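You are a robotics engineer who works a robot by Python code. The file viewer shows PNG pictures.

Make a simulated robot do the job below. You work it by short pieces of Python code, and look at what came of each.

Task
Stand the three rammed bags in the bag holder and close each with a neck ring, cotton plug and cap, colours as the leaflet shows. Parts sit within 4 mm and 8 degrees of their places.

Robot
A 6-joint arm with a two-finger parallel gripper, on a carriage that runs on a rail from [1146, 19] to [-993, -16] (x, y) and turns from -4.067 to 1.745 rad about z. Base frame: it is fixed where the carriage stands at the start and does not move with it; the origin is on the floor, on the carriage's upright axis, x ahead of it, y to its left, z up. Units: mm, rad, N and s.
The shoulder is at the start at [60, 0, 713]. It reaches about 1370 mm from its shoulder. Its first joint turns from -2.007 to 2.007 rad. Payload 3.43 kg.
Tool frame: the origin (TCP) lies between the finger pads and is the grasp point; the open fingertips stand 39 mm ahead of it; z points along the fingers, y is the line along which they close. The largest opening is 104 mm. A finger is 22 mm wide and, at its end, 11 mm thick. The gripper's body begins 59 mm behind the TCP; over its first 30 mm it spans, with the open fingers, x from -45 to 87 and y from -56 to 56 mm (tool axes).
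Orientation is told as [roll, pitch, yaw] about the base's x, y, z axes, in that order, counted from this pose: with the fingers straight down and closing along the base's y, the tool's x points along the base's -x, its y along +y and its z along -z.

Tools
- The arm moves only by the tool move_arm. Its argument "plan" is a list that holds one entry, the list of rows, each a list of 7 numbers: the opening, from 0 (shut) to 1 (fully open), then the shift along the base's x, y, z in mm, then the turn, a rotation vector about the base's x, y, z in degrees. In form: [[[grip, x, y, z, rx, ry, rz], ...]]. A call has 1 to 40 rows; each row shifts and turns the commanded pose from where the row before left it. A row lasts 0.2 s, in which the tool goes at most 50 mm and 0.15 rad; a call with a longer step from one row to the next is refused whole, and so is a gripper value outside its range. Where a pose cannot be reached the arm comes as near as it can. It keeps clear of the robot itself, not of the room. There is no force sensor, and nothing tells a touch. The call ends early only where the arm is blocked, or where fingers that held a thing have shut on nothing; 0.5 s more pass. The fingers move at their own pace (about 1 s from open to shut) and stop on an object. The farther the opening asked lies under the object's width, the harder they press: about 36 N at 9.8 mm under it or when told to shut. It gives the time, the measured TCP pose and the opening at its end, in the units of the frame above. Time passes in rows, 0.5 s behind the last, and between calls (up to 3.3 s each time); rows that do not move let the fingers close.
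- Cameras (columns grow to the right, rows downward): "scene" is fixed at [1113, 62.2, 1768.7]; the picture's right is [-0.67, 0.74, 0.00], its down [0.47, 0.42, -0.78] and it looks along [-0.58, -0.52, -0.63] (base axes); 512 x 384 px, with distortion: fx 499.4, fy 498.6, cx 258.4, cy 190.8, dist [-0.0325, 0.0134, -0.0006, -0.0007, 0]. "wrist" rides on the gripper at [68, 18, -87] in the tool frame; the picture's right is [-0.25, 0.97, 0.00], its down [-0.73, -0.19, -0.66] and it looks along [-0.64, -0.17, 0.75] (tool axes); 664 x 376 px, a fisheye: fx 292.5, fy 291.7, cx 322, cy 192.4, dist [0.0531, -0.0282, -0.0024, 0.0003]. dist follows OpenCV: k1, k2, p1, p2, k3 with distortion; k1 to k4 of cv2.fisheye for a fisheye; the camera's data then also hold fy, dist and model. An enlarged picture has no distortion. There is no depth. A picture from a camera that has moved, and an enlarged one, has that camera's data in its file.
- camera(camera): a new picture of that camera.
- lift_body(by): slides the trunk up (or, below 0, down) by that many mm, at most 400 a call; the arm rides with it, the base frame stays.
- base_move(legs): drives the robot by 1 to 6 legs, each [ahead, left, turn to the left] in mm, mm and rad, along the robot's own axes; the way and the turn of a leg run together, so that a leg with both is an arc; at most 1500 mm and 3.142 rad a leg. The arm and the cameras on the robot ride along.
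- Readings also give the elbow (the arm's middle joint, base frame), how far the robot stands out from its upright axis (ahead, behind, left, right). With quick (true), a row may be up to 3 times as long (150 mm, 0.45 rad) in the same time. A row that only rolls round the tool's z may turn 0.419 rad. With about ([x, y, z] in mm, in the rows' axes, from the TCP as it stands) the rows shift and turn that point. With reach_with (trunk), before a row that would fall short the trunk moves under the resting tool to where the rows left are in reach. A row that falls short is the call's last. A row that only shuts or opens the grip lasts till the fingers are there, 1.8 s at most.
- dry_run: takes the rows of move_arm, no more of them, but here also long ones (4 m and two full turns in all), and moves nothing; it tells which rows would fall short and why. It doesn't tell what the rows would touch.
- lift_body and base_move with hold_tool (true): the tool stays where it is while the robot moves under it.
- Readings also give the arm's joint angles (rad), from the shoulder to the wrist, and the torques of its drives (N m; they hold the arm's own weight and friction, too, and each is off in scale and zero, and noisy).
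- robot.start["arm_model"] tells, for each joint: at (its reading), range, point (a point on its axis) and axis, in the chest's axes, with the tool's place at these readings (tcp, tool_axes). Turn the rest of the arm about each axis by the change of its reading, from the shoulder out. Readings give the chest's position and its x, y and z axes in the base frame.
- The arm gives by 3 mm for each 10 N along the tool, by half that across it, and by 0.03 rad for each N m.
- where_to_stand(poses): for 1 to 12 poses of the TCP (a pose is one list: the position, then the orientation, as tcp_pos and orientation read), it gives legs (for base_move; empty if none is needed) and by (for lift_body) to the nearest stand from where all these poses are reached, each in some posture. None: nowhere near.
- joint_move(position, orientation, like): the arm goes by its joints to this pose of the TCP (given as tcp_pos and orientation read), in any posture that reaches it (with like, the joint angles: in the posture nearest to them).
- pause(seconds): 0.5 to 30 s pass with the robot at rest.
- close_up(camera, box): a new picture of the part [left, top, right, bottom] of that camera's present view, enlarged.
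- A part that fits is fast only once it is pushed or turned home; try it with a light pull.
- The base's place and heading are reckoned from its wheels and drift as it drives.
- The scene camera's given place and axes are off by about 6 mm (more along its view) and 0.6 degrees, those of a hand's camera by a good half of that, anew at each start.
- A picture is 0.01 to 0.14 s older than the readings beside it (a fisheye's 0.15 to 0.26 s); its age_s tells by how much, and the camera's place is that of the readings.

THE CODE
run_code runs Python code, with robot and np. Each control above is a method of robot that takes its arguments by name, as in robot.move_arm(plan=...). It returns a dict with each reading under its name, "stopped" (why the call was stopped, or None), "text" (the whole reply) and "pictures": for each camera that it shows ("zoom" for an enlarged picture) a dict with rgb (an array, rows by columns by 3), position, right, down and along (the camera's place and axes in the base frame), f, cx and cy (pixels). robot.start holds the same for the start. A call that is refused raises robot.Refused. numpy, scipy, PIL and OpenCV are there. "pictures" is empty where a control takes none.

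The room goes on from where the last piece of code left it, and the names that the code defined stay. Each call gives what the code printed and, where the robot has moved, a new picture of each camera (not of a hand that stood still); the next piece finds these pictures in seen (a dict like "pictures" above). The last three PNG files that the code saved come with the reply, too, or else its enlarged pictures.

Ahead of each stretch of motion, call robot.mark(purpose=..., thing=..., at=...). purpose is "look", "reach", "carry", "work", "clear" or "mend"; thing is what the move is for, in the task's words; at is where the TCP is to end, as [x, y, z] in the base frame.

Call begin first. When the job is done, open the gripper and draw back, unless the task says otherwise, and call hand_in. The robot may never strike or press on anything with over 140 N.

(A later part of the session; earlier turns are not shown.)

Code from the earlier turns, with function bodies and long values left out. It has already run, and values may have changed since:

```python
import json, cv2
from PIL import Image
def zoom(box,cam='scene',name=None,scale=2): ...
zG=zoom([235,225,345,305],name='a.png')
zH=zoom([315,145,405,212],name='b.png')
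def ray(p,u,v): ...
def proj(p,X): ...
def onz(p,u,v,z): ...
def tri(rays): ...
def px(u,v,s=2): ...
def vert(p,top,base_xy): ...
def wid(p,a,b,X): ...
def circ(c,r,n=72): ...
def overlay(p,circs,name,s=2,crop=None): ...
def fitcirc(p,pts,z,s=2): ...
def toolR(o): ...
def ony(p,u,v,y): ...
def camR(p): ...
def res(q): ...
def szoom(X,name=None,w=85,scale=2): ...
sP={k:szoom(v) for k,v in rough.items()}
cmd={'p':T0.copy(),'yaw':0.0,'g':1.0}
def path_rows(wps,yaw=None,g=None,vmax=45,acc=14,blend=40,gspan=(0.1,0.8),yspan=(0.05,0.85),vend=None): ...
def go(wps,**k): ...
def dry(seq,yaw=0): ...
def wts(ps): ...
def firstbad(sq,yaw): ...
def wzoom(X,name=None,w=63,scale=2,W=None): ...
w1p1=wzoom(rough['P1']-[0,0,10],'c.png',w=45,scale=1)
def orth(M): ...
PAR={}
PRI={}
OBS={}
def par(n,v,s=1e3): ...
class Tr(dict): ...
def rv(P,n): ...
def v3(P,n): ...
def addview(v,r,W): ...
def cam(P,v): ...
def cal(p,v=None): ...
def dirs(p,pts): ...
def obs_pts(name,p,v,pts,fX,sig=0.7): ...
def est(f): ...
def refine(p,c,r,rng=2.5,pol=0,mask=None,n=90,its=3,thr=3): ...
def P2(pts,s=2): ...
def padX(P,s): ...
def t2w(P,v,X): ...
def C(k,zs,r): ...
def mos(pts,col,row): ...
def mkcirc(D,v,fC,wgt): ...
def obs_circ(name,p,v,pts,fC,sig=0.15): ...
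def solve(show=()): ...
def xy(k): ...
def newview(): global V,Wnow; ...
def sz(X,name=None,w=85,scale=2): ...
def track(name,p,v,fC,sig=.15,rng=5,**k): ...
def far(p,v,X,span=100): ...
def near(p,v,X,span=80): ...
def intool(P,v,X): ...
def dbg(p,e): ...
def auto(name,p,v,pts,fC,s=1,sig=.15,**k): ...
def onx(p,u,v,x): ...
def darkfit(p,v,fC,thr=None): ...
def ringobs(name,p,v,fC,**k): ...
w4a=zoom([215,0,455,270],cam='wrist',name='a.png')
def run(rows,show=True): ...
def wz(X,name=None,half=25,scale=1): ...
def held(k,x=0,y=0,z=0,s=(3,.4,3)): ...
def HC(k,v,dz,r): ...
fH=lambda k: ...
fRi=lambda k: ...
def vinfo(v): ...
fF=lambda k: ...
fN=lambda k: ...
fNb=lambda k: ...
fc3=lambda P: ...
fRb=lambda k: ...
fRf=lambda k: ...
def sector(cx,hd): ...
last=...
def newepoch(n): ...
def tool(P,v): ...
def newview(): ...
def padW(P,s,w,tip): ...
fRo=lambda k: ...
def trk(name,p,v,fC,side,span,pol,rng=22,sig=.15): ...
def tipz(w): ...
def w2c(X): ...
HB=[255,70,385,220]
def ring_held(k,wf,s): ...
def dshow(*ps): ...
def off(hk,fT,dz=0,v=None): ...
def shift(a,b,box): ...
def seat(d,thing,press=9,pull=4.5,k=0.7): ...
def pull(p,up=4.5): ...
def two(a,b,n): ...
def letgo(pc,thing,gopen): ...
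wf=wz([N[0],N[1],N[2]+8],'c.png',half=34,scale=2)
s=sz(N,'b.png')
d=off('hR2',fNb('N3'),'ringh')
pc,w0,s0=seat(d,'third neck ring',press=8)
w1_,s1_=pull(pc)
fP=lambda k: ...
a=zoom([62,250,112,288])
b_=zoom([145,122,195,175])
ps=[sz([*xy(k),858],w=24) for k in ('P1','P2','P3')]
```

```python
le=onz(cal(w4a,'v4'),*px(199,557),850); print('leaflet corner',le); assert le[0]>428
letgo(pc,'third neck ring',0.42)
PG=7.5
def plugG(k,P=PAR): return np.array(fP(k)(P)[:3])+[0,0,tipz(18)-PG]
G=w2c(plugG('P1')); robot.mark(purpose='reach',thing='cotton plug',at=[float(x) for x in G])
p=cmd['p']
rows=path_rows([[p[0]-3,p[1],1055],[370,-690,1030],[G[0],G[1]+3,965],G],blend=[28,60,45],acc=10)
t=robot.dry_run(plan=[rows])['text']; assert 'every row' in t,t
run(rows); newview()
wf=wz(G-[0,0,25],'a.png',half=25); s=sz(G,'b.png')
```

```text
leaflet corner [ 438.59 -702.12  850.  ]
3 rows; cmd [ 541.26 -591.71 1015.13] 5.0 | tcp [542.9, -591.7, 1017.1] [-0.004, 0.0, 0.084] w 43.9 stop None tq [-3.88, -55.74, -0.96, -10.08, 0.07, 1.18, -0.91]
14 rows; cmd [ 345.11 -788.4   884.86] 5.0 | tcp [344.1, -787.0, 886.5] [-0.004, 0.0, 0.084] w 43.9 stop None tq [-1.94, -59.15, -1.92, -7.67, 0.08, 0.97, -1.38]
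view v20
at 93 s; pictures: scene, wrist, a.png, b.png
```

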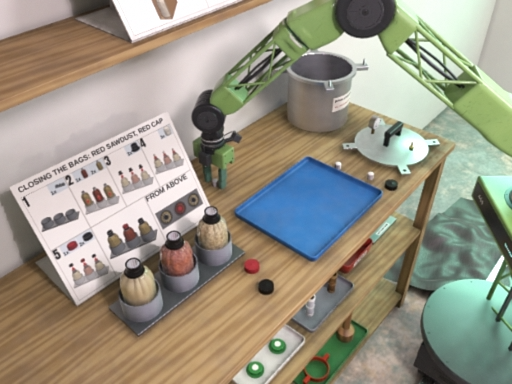

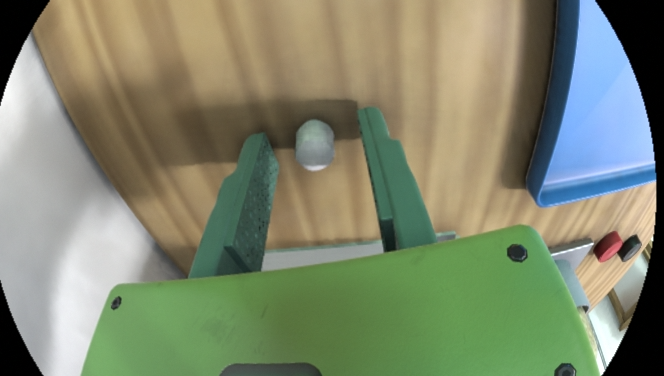

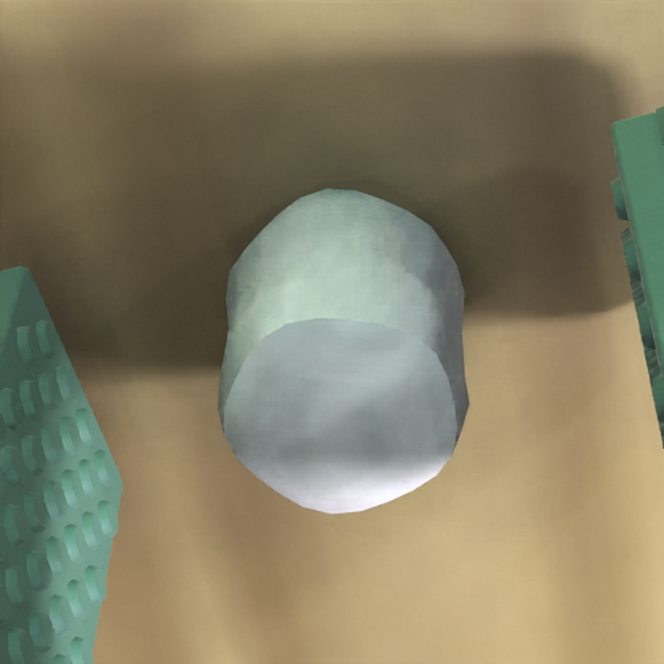

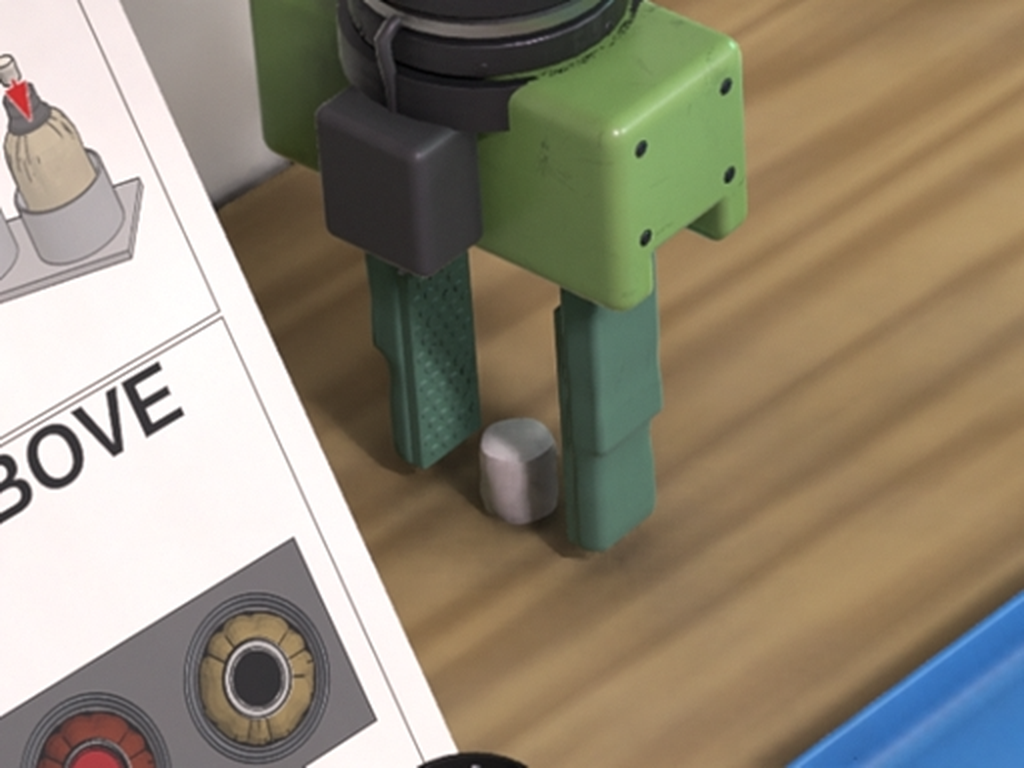

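```python
obs_circ(V+'P1',wf,V,[(223,422),(240,370),(285,325),(335,318),(400,330),(440,368),(457,430),(440,475),(385,503),(332,514),(275,492),(236,456)],fP('P1'),.3)
def padV(P,s,w): return padX(P,s)+[0,s*(w-103.9)/2,(w-103.9)*(P['padt']-P['tip48'])/(103.9-47.6)]
obs_pts('s20p',s,None,P2([(480,430),(424,470)]),lambda P:t2w(P,'v20',padV(P,-1,43.9)[:2]),1.5)
par('rtop',149.2,2)
fM=lambda k,r='ringr':C(k,['zt','rtop'],r)
fMb=lambda k:(lambda P:(P[k+'x'],P[k+'y'],P['zt']+P['rtop']-P['ringh'],P['ringb']))
ss=[]
for k in '123':
    par(f'M{k}x',PAR[f'N{k}x'],2);par(f'M{k}y',PAR[f'N{k}y'],2)
    s_=sz([*xy('M'+k),985]); ss.append(s_)
    trk('sM'+k,s_,None,fM('M'+k),'far',75,1); trk('sMb'+k,s_,None,fMb('M'+k),'near',75,1)
OBS['rtop']=lambda P:np.array([(P['rtop']-(P['seat']+P['nbh']+P['ringh']))/.3])
solve(show=['plug.|P1.','M\\d.|rtop','H\\d.']); d=est(lambda P:plugG('P1',P)-tool(P,V)[0]); print(d); vinfo(V); d=d[0]
assert np.abs(d).max()<3
GP=0.13
run([[cmd['g'],*map(float,d*.8),0,0,0],[GP,0,0,0,0,0,0]])
PB=[275,100,355,190]; wa=zoom(PB,cam='wrist')
N=w2c(fM('M1')(PAR)[:3]); plugoff=tipz(18)-PG+PAR['plugh']
robot.mark(purpose='carry',thing='cotton plug',at=[float(N[0]),float(N[1]),float(N[2]+26)])
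hv=N+[0,0,plugoff+9]; p=cmd['p']
rows=path_rows([[p[0],p[1]+5,975],[400,-670,1056],[600,-610,1058],[hv[0]-15,hv[1],1058],hv],blend=[45,50,60,25],acc=9,vmax=45)
run(rows); newview()
wb=zoom(PB,cam='wrist'); two(wa,wb,'c.png')
wf=wz([N[0],N[1],N[2]+8],'a.png',half=27,scale=2); s=sz(N+[0,0,8],'b.png',w=50)
```

```text
sM1 38 shift [-1.21 -0.88] dr -0.19
sMb1 38 shift [-1.16 -0.83] dr -0.08
sM2 37 shift [ 1.06 -0.04] dr -0.32
sMb2 29 shift [1.32 0.43] dr -0.27
sM3 37 shift [ 0.23 -0.39] dr -0.37
sMb3 32 shift [0.64 0.11] dr -0.37
large rms: {'s1f': 1.9, 'sH3b': 1.5, 'sH1b': 1.4, 'sR1': 1.8, 'sR2': 1.9, 'sR3': 2.3, 'v18R2o': 1.4}
P1x=344.71(0.39)  P1y=-788.24(0.41)  plugh=20.25(0.32)  plugr=8.86(0.05)
rtop=149.11(0.40)  M1x=761.85(0.41)  M1y=-597.10(0.51)  M2x=652.47(0.39)  M2y=-595.26(0.45)  M3x=541.07(0.39)  M3y=-592.66(0.41)
H1x=762.61(0.39)  H1y=-596.47(0.46)  H2x=652.31(0.34)  H2y=-594.50(0.37)  H3x=542.21(0.31)  H3y=-592.76(0.32)
(array([ 0.89, -0.55,  0.78]), array([0.28, 0.17, 0.48]))
v20 [ 343.81 -787.68  884.87] {'Ta': array([ 344.1, -787. ,  886.5]), 'Tb': array([ 344.93, -787.14,  886.87]), 'cmd': array([ 345.11, -788.4 ,  884.86])}
2 rows; cmd [ 345.82 -788.84  885.49] 5.0 | tcp [345.0, -788.0, 885.8] [-0.004, 0.0, 0.084] w 17.8 stop None tq [-2.9, -58.63, -0.71, -8.13, 0.14, 0.92, -0.87]
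18 rows; cmd [ 762.21 -596.55 1043.79] 5.0 | tcp [762.8, -596.3, 1045.3] [-0.004, 0.0, 0.084] w 17.8 stop None tq [-2.36, -69.17, -1.24, -13.69, 0.17, 1.06, -0.94]
view v21
at 98 s; pictures: scene, wrist, c.png, a.png, b.png
```

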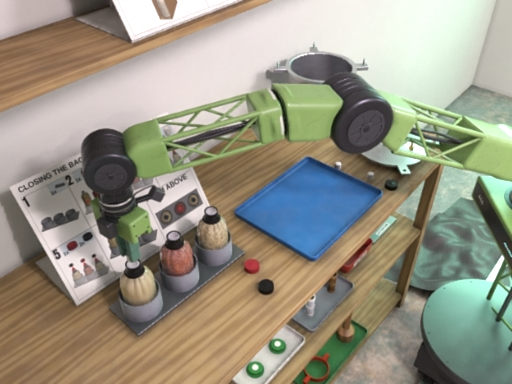

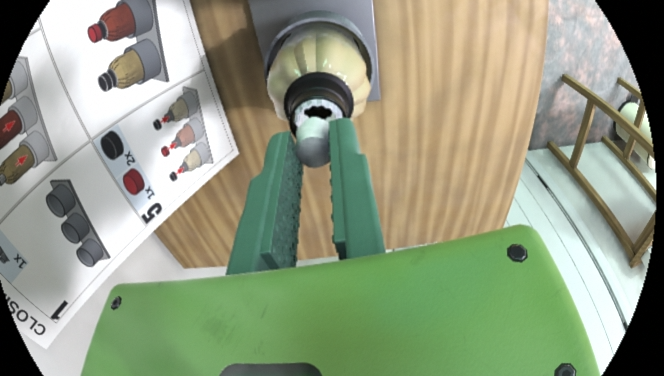

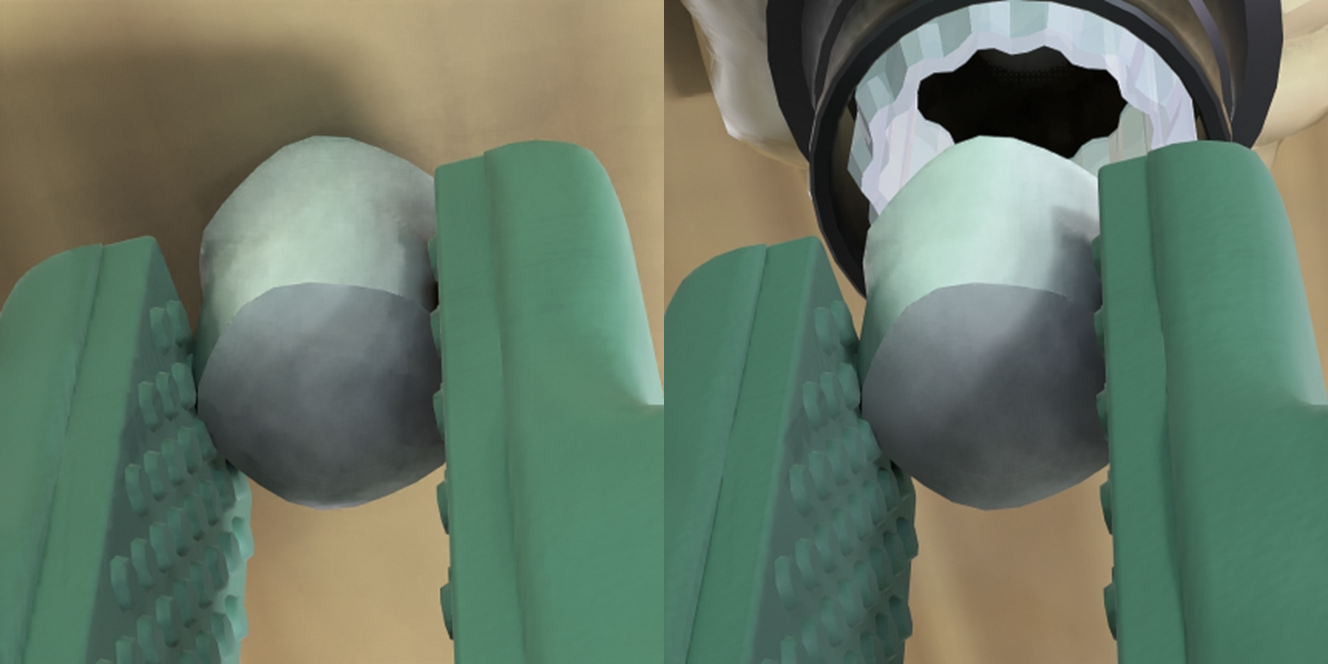

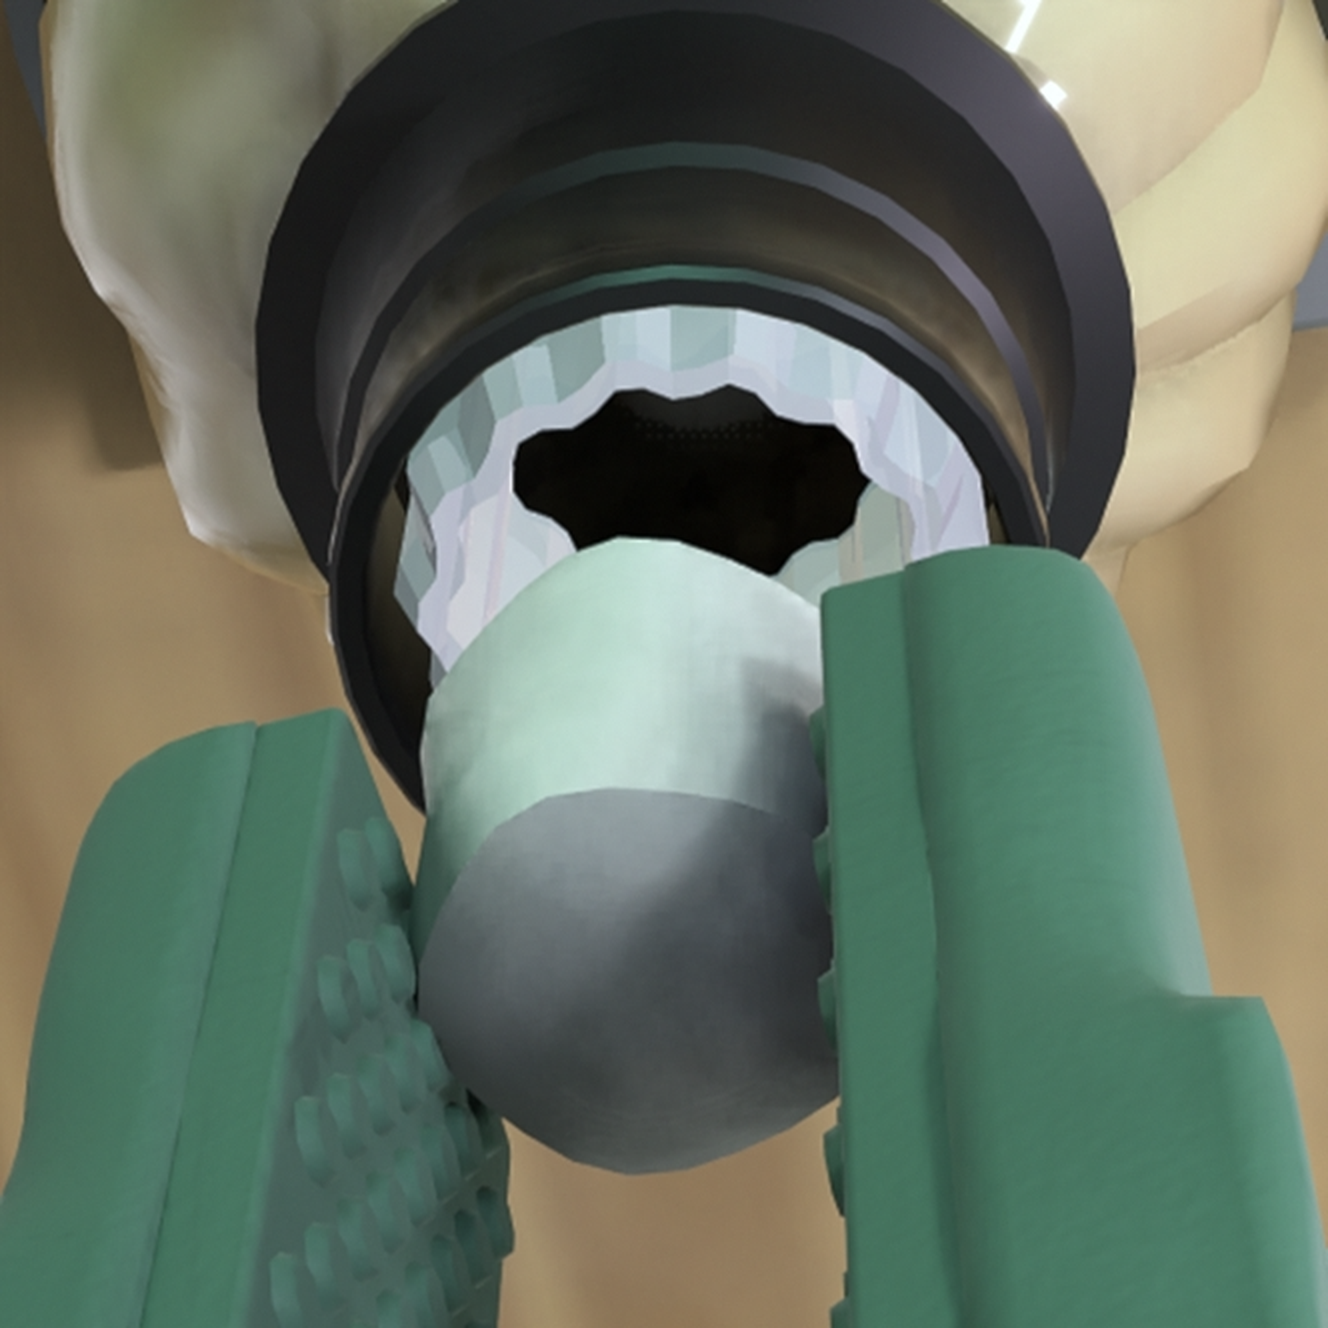

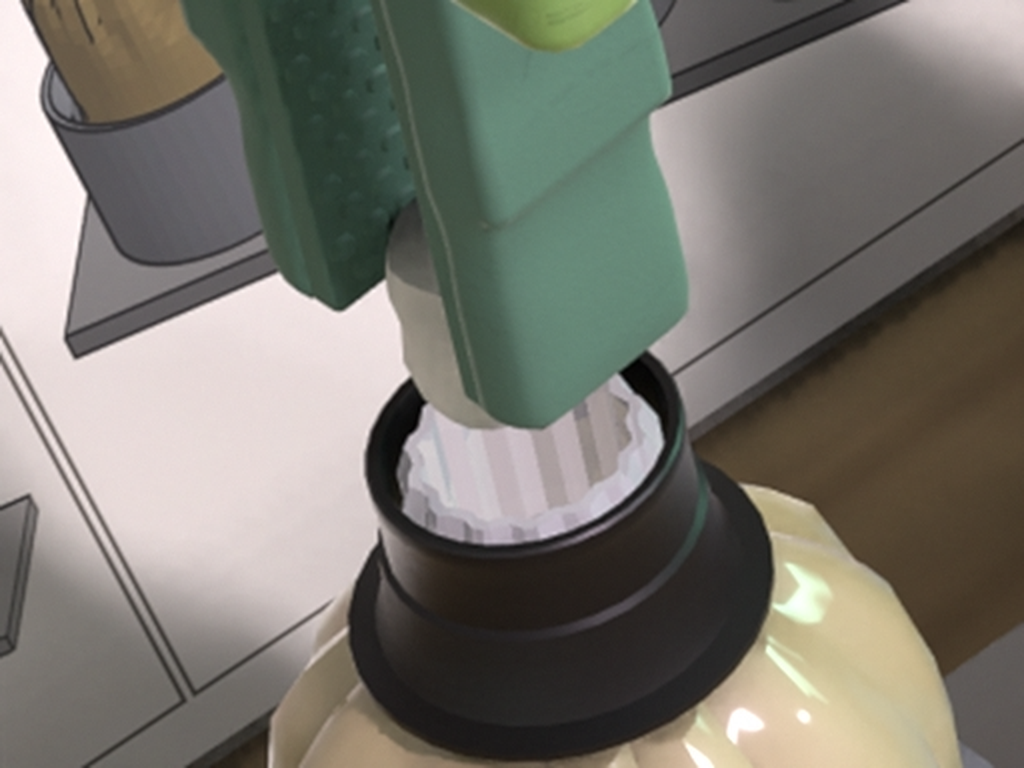

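```python
held('hP1',0,0,17.4,(1.5,.4,.6))
obs_circ(V+'hP',wf,V,P2([(417,995),(445,895),(500,825),(560,794),(630,787),(720,798),(800,822),(830,1100),(740,1147),(640,1174),(570,1157),(480,1100)]),HC('hP1',V,[],'plugr'),.3)
trk(V+'Mb',wf,V,fMb('M1'),'near',85,1); trk(V+'Mi',wf,V,fM('M1','ringi'),'near',50,-1)
obs_pts(V+'sp',s,None,P2([(341,311)]),lambda P,v=V:t2w(P,v,padV(P,-1,17.8)[1:2]),2)
solve(show=['hP1.','M1.']); d=off('hP1',fM('M1'),'plugh'); dshow(wf)
print('tips above ring',est(lambda P:t2w(P,V,padV(P,-1,17.8)[:2])[:,2]-P['zt']-P['rtop']))
q=cal(wf,V); print('neck inner',[round(float(np.linalg.norm(onz(q,*px(*uv),PAR['zt']+PAR['rtop'])[:2]-xy('M1'))),2) for uv in ((672,400),(588,425),(780,415),(513,490),(865,475),(470,570),(905,560))])
```

```text
v21Mb 27 shift [1.3  1.15] dr 0.27
v21Mi 25 shift [0.94 1.12] dr -0.22
large rms: {'s1f': 1.9, 'sH3b': 1.5, 'sH1b': 1.4, 'sR1': 1.8, 'sR2': 1.9, 'sR3': 2.3, 'v18R2o': 1.4}
hP10=-0.01(0.39)  hP11=-0.06(0.20)  hP12=17.78(0.53)
M1x=762.00(0.39)  M1y=-596.80(0.50)
target - held (array([ 0.32,  1.18, -8.05]), array([0.41, 0.2 , 0.75]))
v21 [ 761.64 -597.78 1043.53] {'Ta': array([ 762.8, -596.3, 1045.3]), 'Tb': array([ 761.74, -596.31, 1044.57]), 'cmd': array([ 762.21, -596.55, 1043.79])}
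tips above ring (array([21.06, 21.07]), array([0.39, 0.39]))
neck inner [10.33, 10.13, 10.38, 9.77, 10.19, 9.84, 9.75]
at 98 s; pictures: a.png
```

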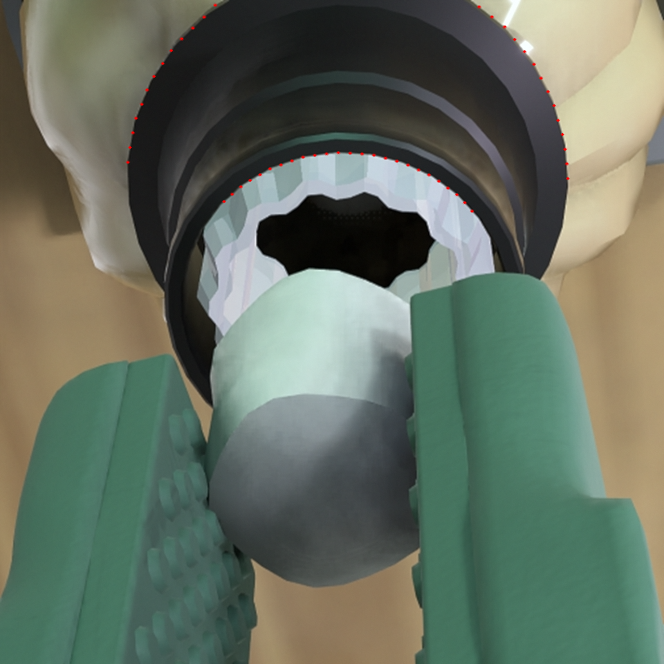

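```python
p=cmd['p']+[0.25,1.0,-19.3]
run(path_rows([[p[0],p[1],cmd['p'][2]-4],p],blend=2,acc=3,vmax=5)); newview()
wf=zoom(HB,cam='wrist',name='a.png',scale=2); s=sz(N,'b.png',w=50)
wc=zoom(PB,cam='wrist'); print('plug in hand',shift(wb,wc,(230,270,400,330)))
```

```text
6 rows; cmd [ 762.46 -595.55 1024.49] 5.0 | tcp [762.4, -594.7, 1025.3] [-0.004, 0.0, 0.084] w 17.8 stop None tq [-0.9, -70.93, -1.58, -13.26, 0.34, 1.51, -0.89]
view v22
plug in hand [-0.06 -0.03  1.  ]
at 100 s; pictures: scene, wrist, a.png, b.png
```

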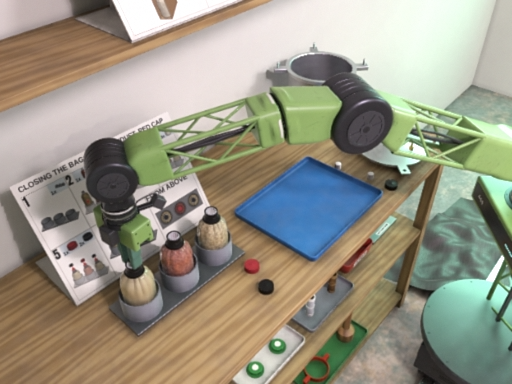

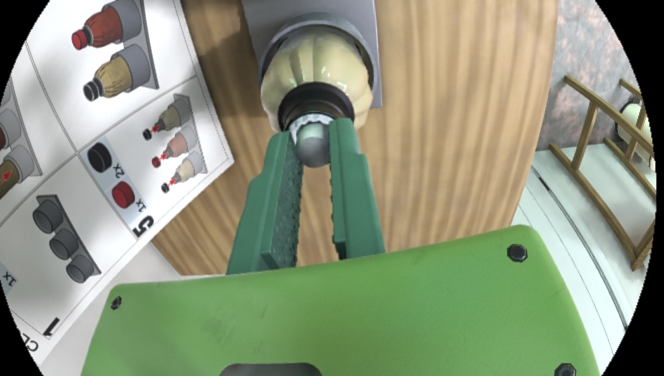

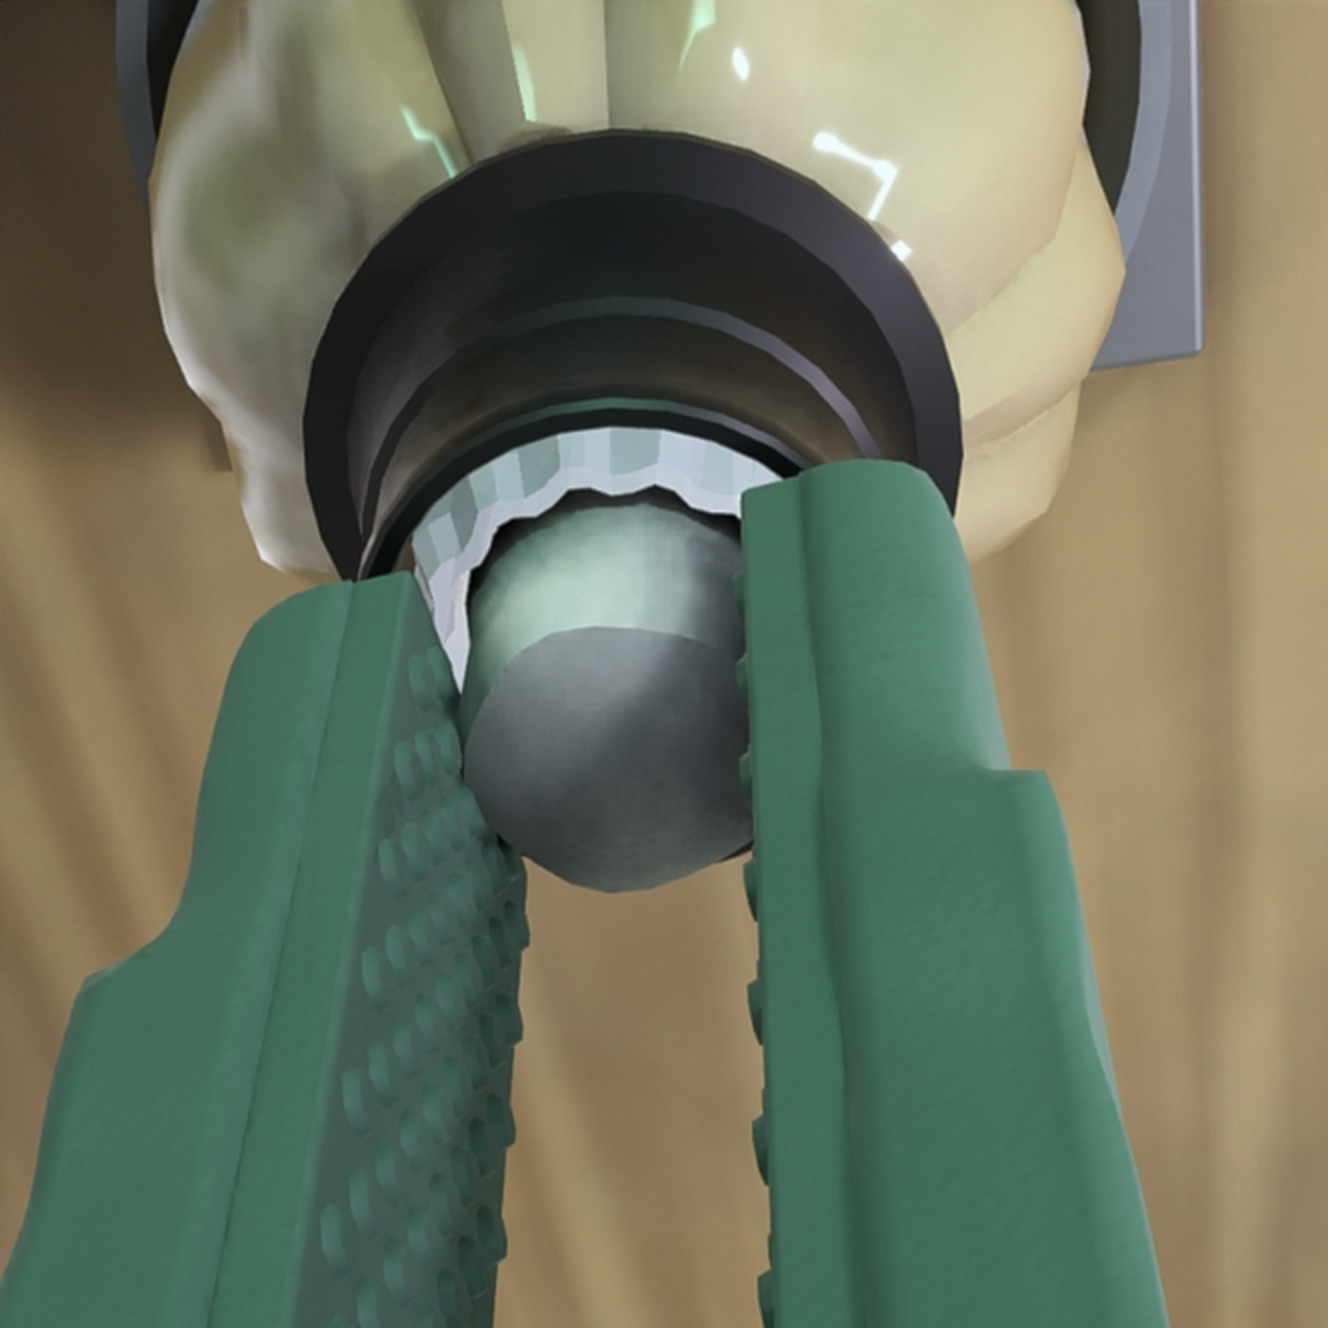

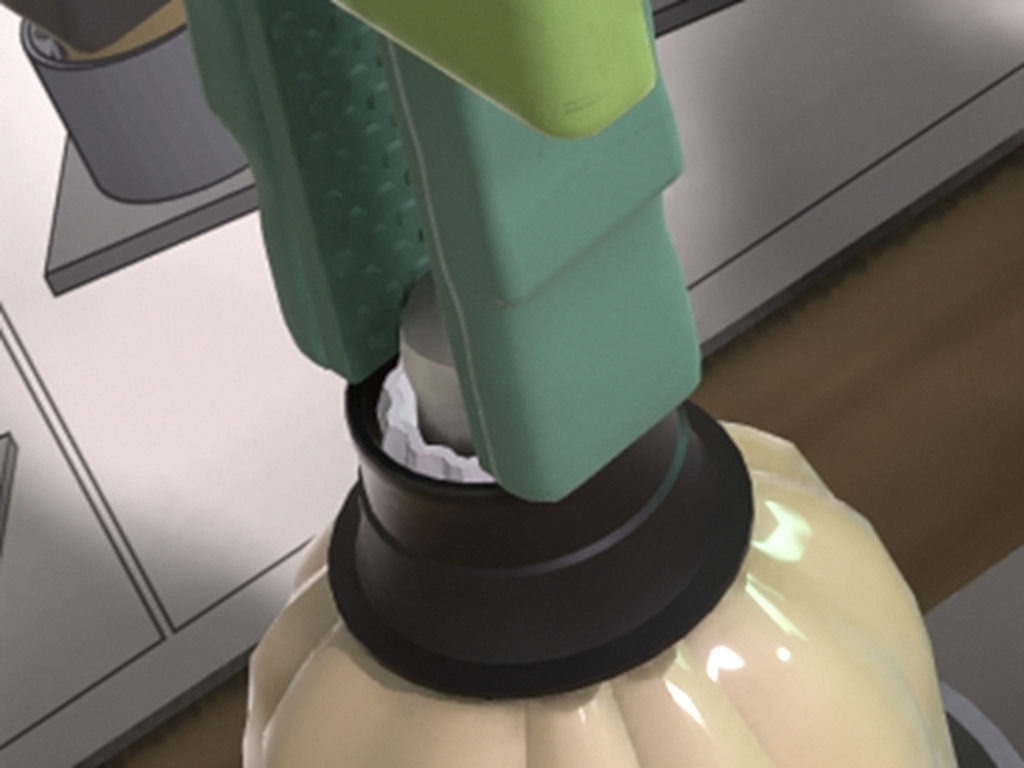

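```python
robot.mark(purpose='clear',thing='cotton plug',at=[760,-595,1050])
run([[0.235,0,0,0,0,0,0]]); newview()
wf=zoom(HB,cam='wrist',name='a.png',scale=2); s=sz(N,'b.png',w=50)
```

```text
1 rows; cmd [ 762.46 -595.55 1024.49] 5.0 | tcp [762.5, -594.9, 1025.3] [-0.004, 0.0, 0.084] w 24.9 stop None tq [-1.8, -70.08, -1.66, -11.41, 0.21, 1.03, -0.88]
view v23
at 100 s; pictures: scene, wrist, a.png, b.png
```

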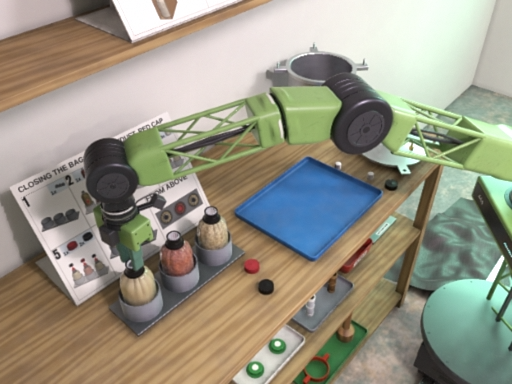

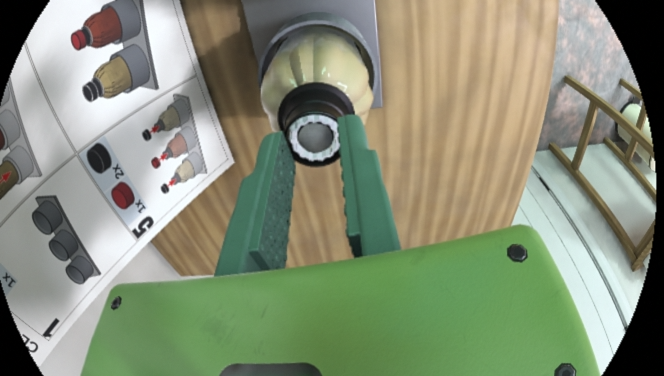

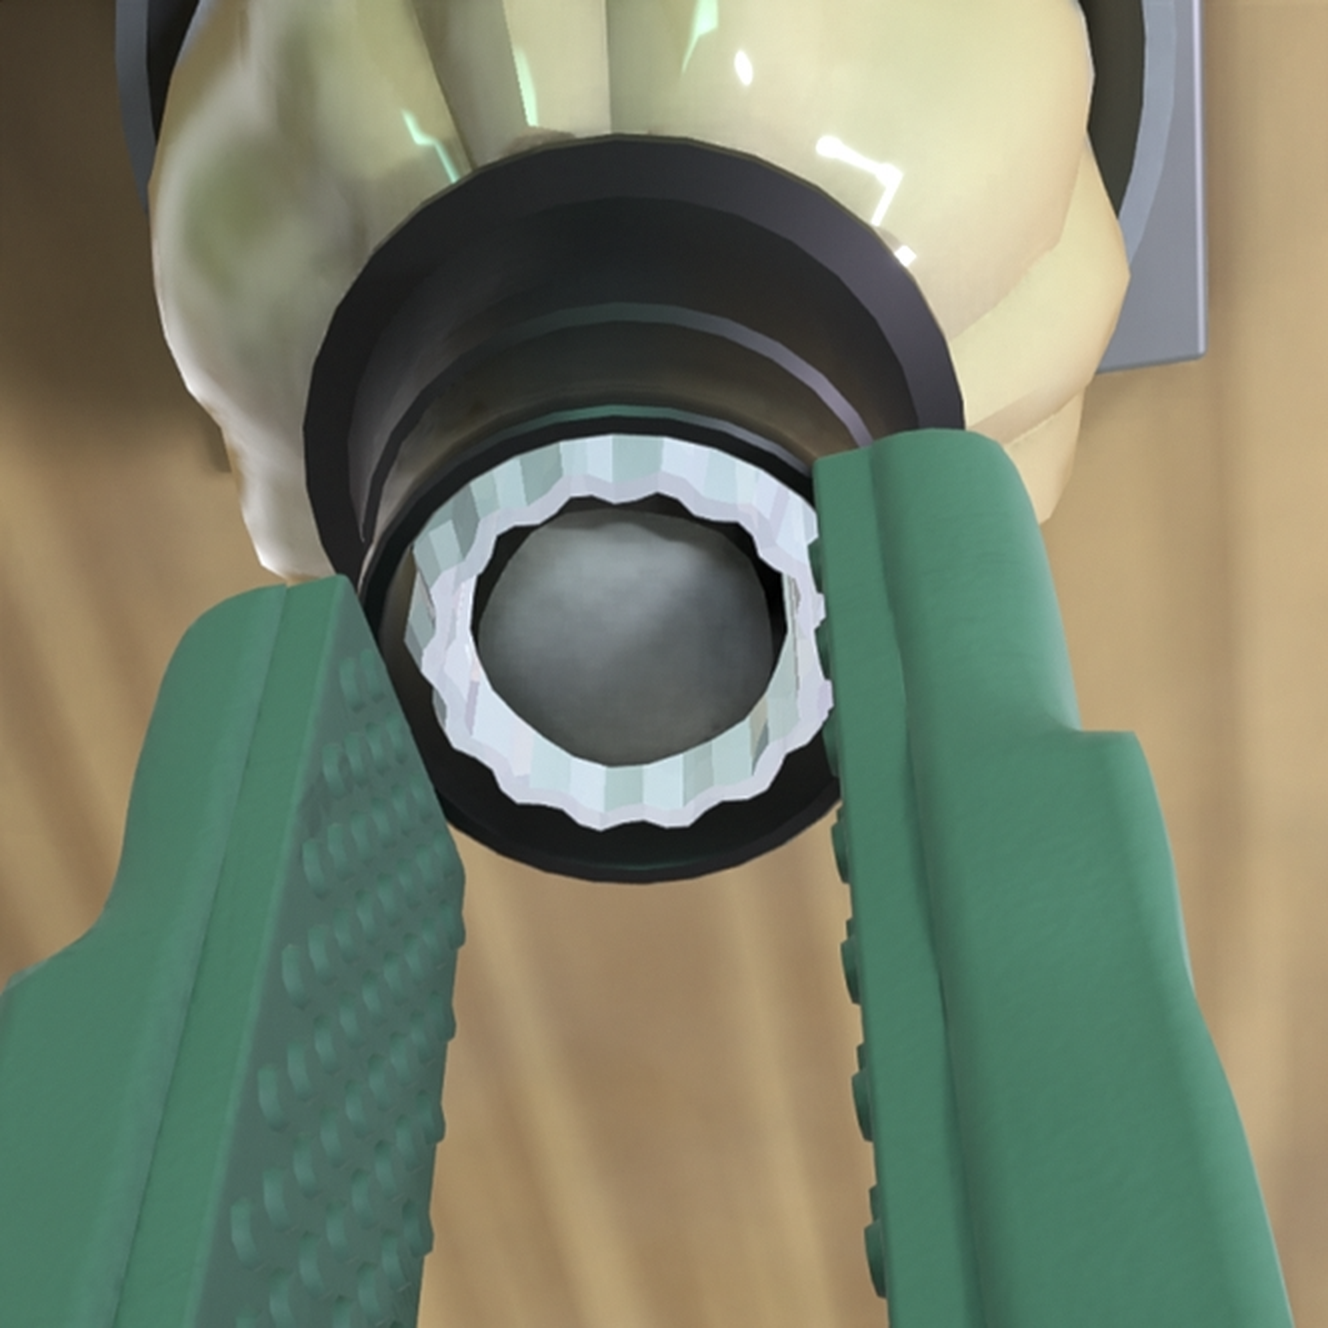

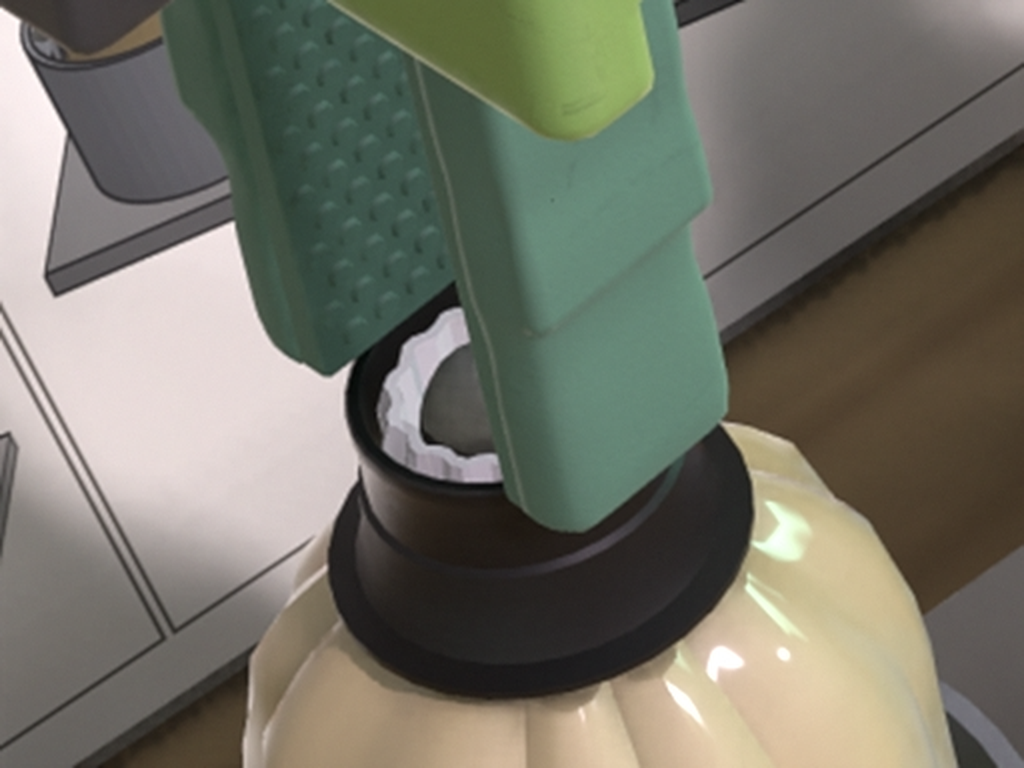

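```python
trk(V+'Mb',wf,V,fMb('M1'),'near',70,1); trk(V+'Mo',wf,V,fM('M1'),'far',40,1); solve(); vinfo(V)
for dz in (-2,-3,-4,-5): print(dz,fitcirc(cal(wf,V),[(478,632),(510,556),(600,510),(700,520),(770,610),(745,712),(690,752),(617,767),(555,745),(495,690)],PAR['zt']+PAR['rtop']+dz)[0]-[*xy('M1'),0])
X,_=tri([ray(cal(w13:=zG),*px(722,312)),ray(cal(wf,V),1,1)]) 
for z in (862,866,870):
    print(z,[onz(cal(zH),*px(*uv),z)[:2] for uv in ((0,163),(260,280),(745,506))], onz(cal(zG),*px(400,150),z)[:2],onz(cal(w4a,'v4'),*px(900,207),z)[:2])
print('lid ear',onz(cal(zH),*px(325,42),858),onz(cal(zH),*px(980,330),858),onz(cal(zH),*px(700,185),858))
```

```text
v23Mb 34 shift [-0.64  0.46] dr -0.15
v23Mo 20 shift [-0.6   0.38] dr -0.1
large rms: {'s1f': 1.9, 'sH3b': 1.5, 'sH1b': 1.4, 'sR1': 1.8, 'sR2': 1.9, 'sR3': 2.3, 'v18R2o': 1.4}
v23 [ 762.12 -596.8  1025.24] {'Ta': array([ 762.5, -594.9, 1025.3]), 'Tb': array([ 762.01, -596.58, 1024.46]), 'cmd': array([ 762.46, -595.55, 1024.49])}
-2 [-0.24 -0.15  8.59]
-3 [ 0.35 -0.27  8.65]
-4 [ 0.93 -0.4   8.72]
-5 [ 1.51 -0.53  8.79]
862 [array([  61.72, -637.63]), array([  58.85, -554.41]), array([  56.59, -408.86])] [ 406.5  -498.71] [ 406.69 -534.35]
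866 [array([  66.36, -634.53]), array([  63.51, -551.68]), array([  61.26, -406.78])] [ 409.62 -496.23] [ 405.92 -535.06]
870 [array([  71.  , -631.44]), array([  68.16, -548.96]), array([  65.92, -404.7 ])] [ 412.73 -493.76] [ 405.16 -535.76]
lid ear [ -49.89 -606.67  858.  ] [ -52.55 -402.58  858.  ] [ -60.17 -491.76  858.  ]
at 100 s; pictures: none, as the robot has not moved
```

```python
G=w2c(plugG('P2')); robot.mark(purpose='reach',thing='second cotton plug',at=[float(x) for x in G])
p=cmd['p']
rows=path_rows([[p[0]-3,p[1],1050],[480,-580,1050],[G[0]+3,G[1],975],G],blend=[20,80,55],acc=10,g=0.33,gspan=(.2,1))
t=robot.dry_run(plan=[rows])['text']; assert 'every row' in t,t
run(rows); newview()
wf=wz(G-[0,0,25],'a.png',half=25); s=sz(G,'b.png')
```

```text
23 rows; cmd [  41.1  -566.42  885.86] 5.0 | tcp [43.2, -565.8, 885.6] [-0.004, 0.0, 0.084] w 34.0 stop None tq [-2.7, -38.77, -1.75, -3.56, 0.25, 1.07, -0.81]
view v24
at 105 s; pictures: scene, wrist, a.png, b.png
```

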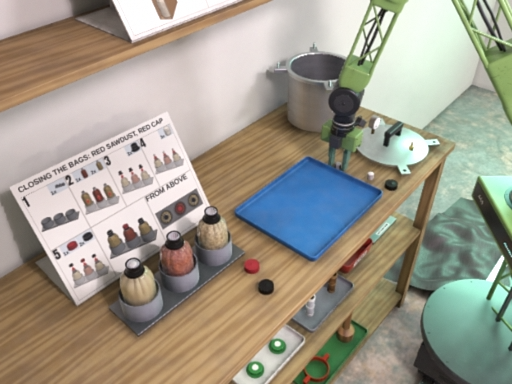

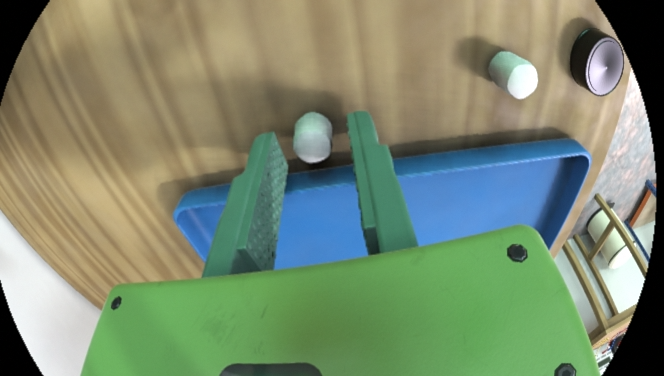

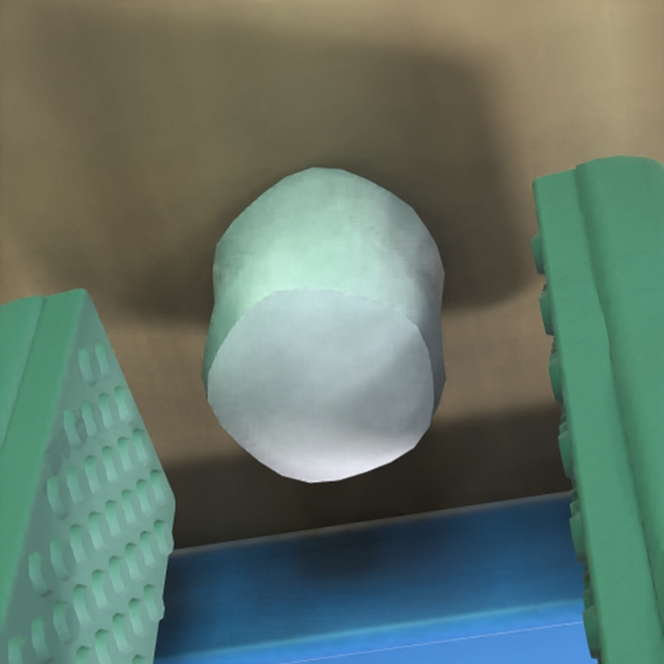

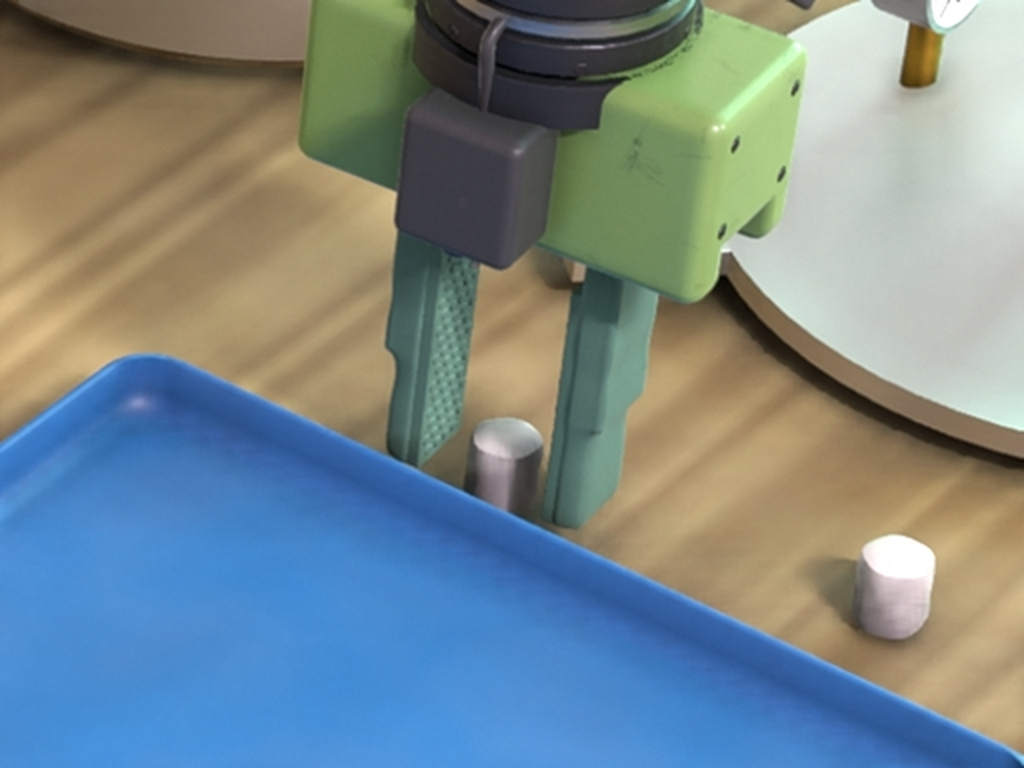

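```python
obs_circ(V+'P2',wf,V,[(207,392),(222,338),(268,295),(320,288),(380,300),(420,333),(434,395),(422,440),(372,472),(318,483),(260,462),(222,428)],fP('P2'),.3)
obs_pts(V+'sp',s,None,P2([(461,428),(417,467),(543,518)]),lambda P,v=V:t2w(P,v,np.r_[padV(P,-1,34)[:2],padV(P,1,34)[1:2]]),1.5)
wc2=wz([*xy('CB2'),858],half=35); trk(V+'CB2',wc2,V,C('CB2',['zt'],'capb'),'near',70,1,rng=45)
solve(show=['plug.|P[23].|CB2.']); d=est(lambda P:plugG('P2',P)-tool(P,V)[0]); print(d); vinfo(V); d=d[0]
assert np.abs(d).max()<4.5
run([[cmd['g'],*map(float,d*.8),0,0,0],[GP,0,0,0,0,0,0]])
N=w2c(fM('M2')(PAR)[:3])
robot.mark(purpose='carry',thing='second cotton plug',at=[float(N[0]),float(N[1]),float(N[2]+26)])
hv=N+[0,0.2,plugoff+9]; p=cmd['p']
rows=path_rows([[p[0],p[1],960],[450,-585,1056],[hv[0]-15,hv[1],1058],hv],blend=[50,80,25],acc=9,vmax=45)
run(rows); newview()
wb=zoom(PB,cam='wrist'); Image.fromarray(wc2['dbg']).save('c.png')
wf=wz([N[0],N[1],N[2]+8],'a.png',half=27,scale=2); s=sz(N+[0,0,8],'b.png',w=50)
```

```text
v24CB2 31 shift [-0.42 -2.61] dr -0.18
large rms: {'s1f': 1.9, 'sH3b': 1.5, 'sH1b': 1.4, 'sR1': 1.9, 'sR2': 1.9, 'sR3': 2.3, 'v18R2o': 1.4}
P2x=40.79(0.46)  P2y=-566.37(0.50)  P3x=18.66(0.53)  P3y=-466.05(0.54)  CB2x=10.59(0.51)  CB2y=-399.87(0.52)  plugh=20.32(0.24)  plugr=8.79(0.04)
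(array([-2.28, -0.89, -1.24]), array([0.21, 0.16, 0.39]))
v24 [  43.06 -565.48  887.17] {'Ta': array([  43.2, -565.8,  885.6]), 'Tb': array([  43.6 , -566.81,  886.81]), 'cmd': array([  41.1 , -566.42,  885.86])}
2 rows; cmd [  39.28 -567.14  884.87] 5.0 | tcp [40.2, -567.6, 885.9] [-0.004, 0.0, 0.084] w 18.0 stop None tq [-2.72, -37.22, -0.59, -3.75, 0.19, 1.05, -0.91]
20 rows; cmd [ 653.   -594.17 1044.23] 5.0 | tcp [653.9, -592.4, 1044.4] [-0.004, 0.001, 0.084] w 18.0 stop None tq [-3.31, -63.24, -2.02, -11.2, 0.02, 1.01, -0.91]
view v25
at 110 s; pictures: scene, wrist, c.png, a.png, b.png
```

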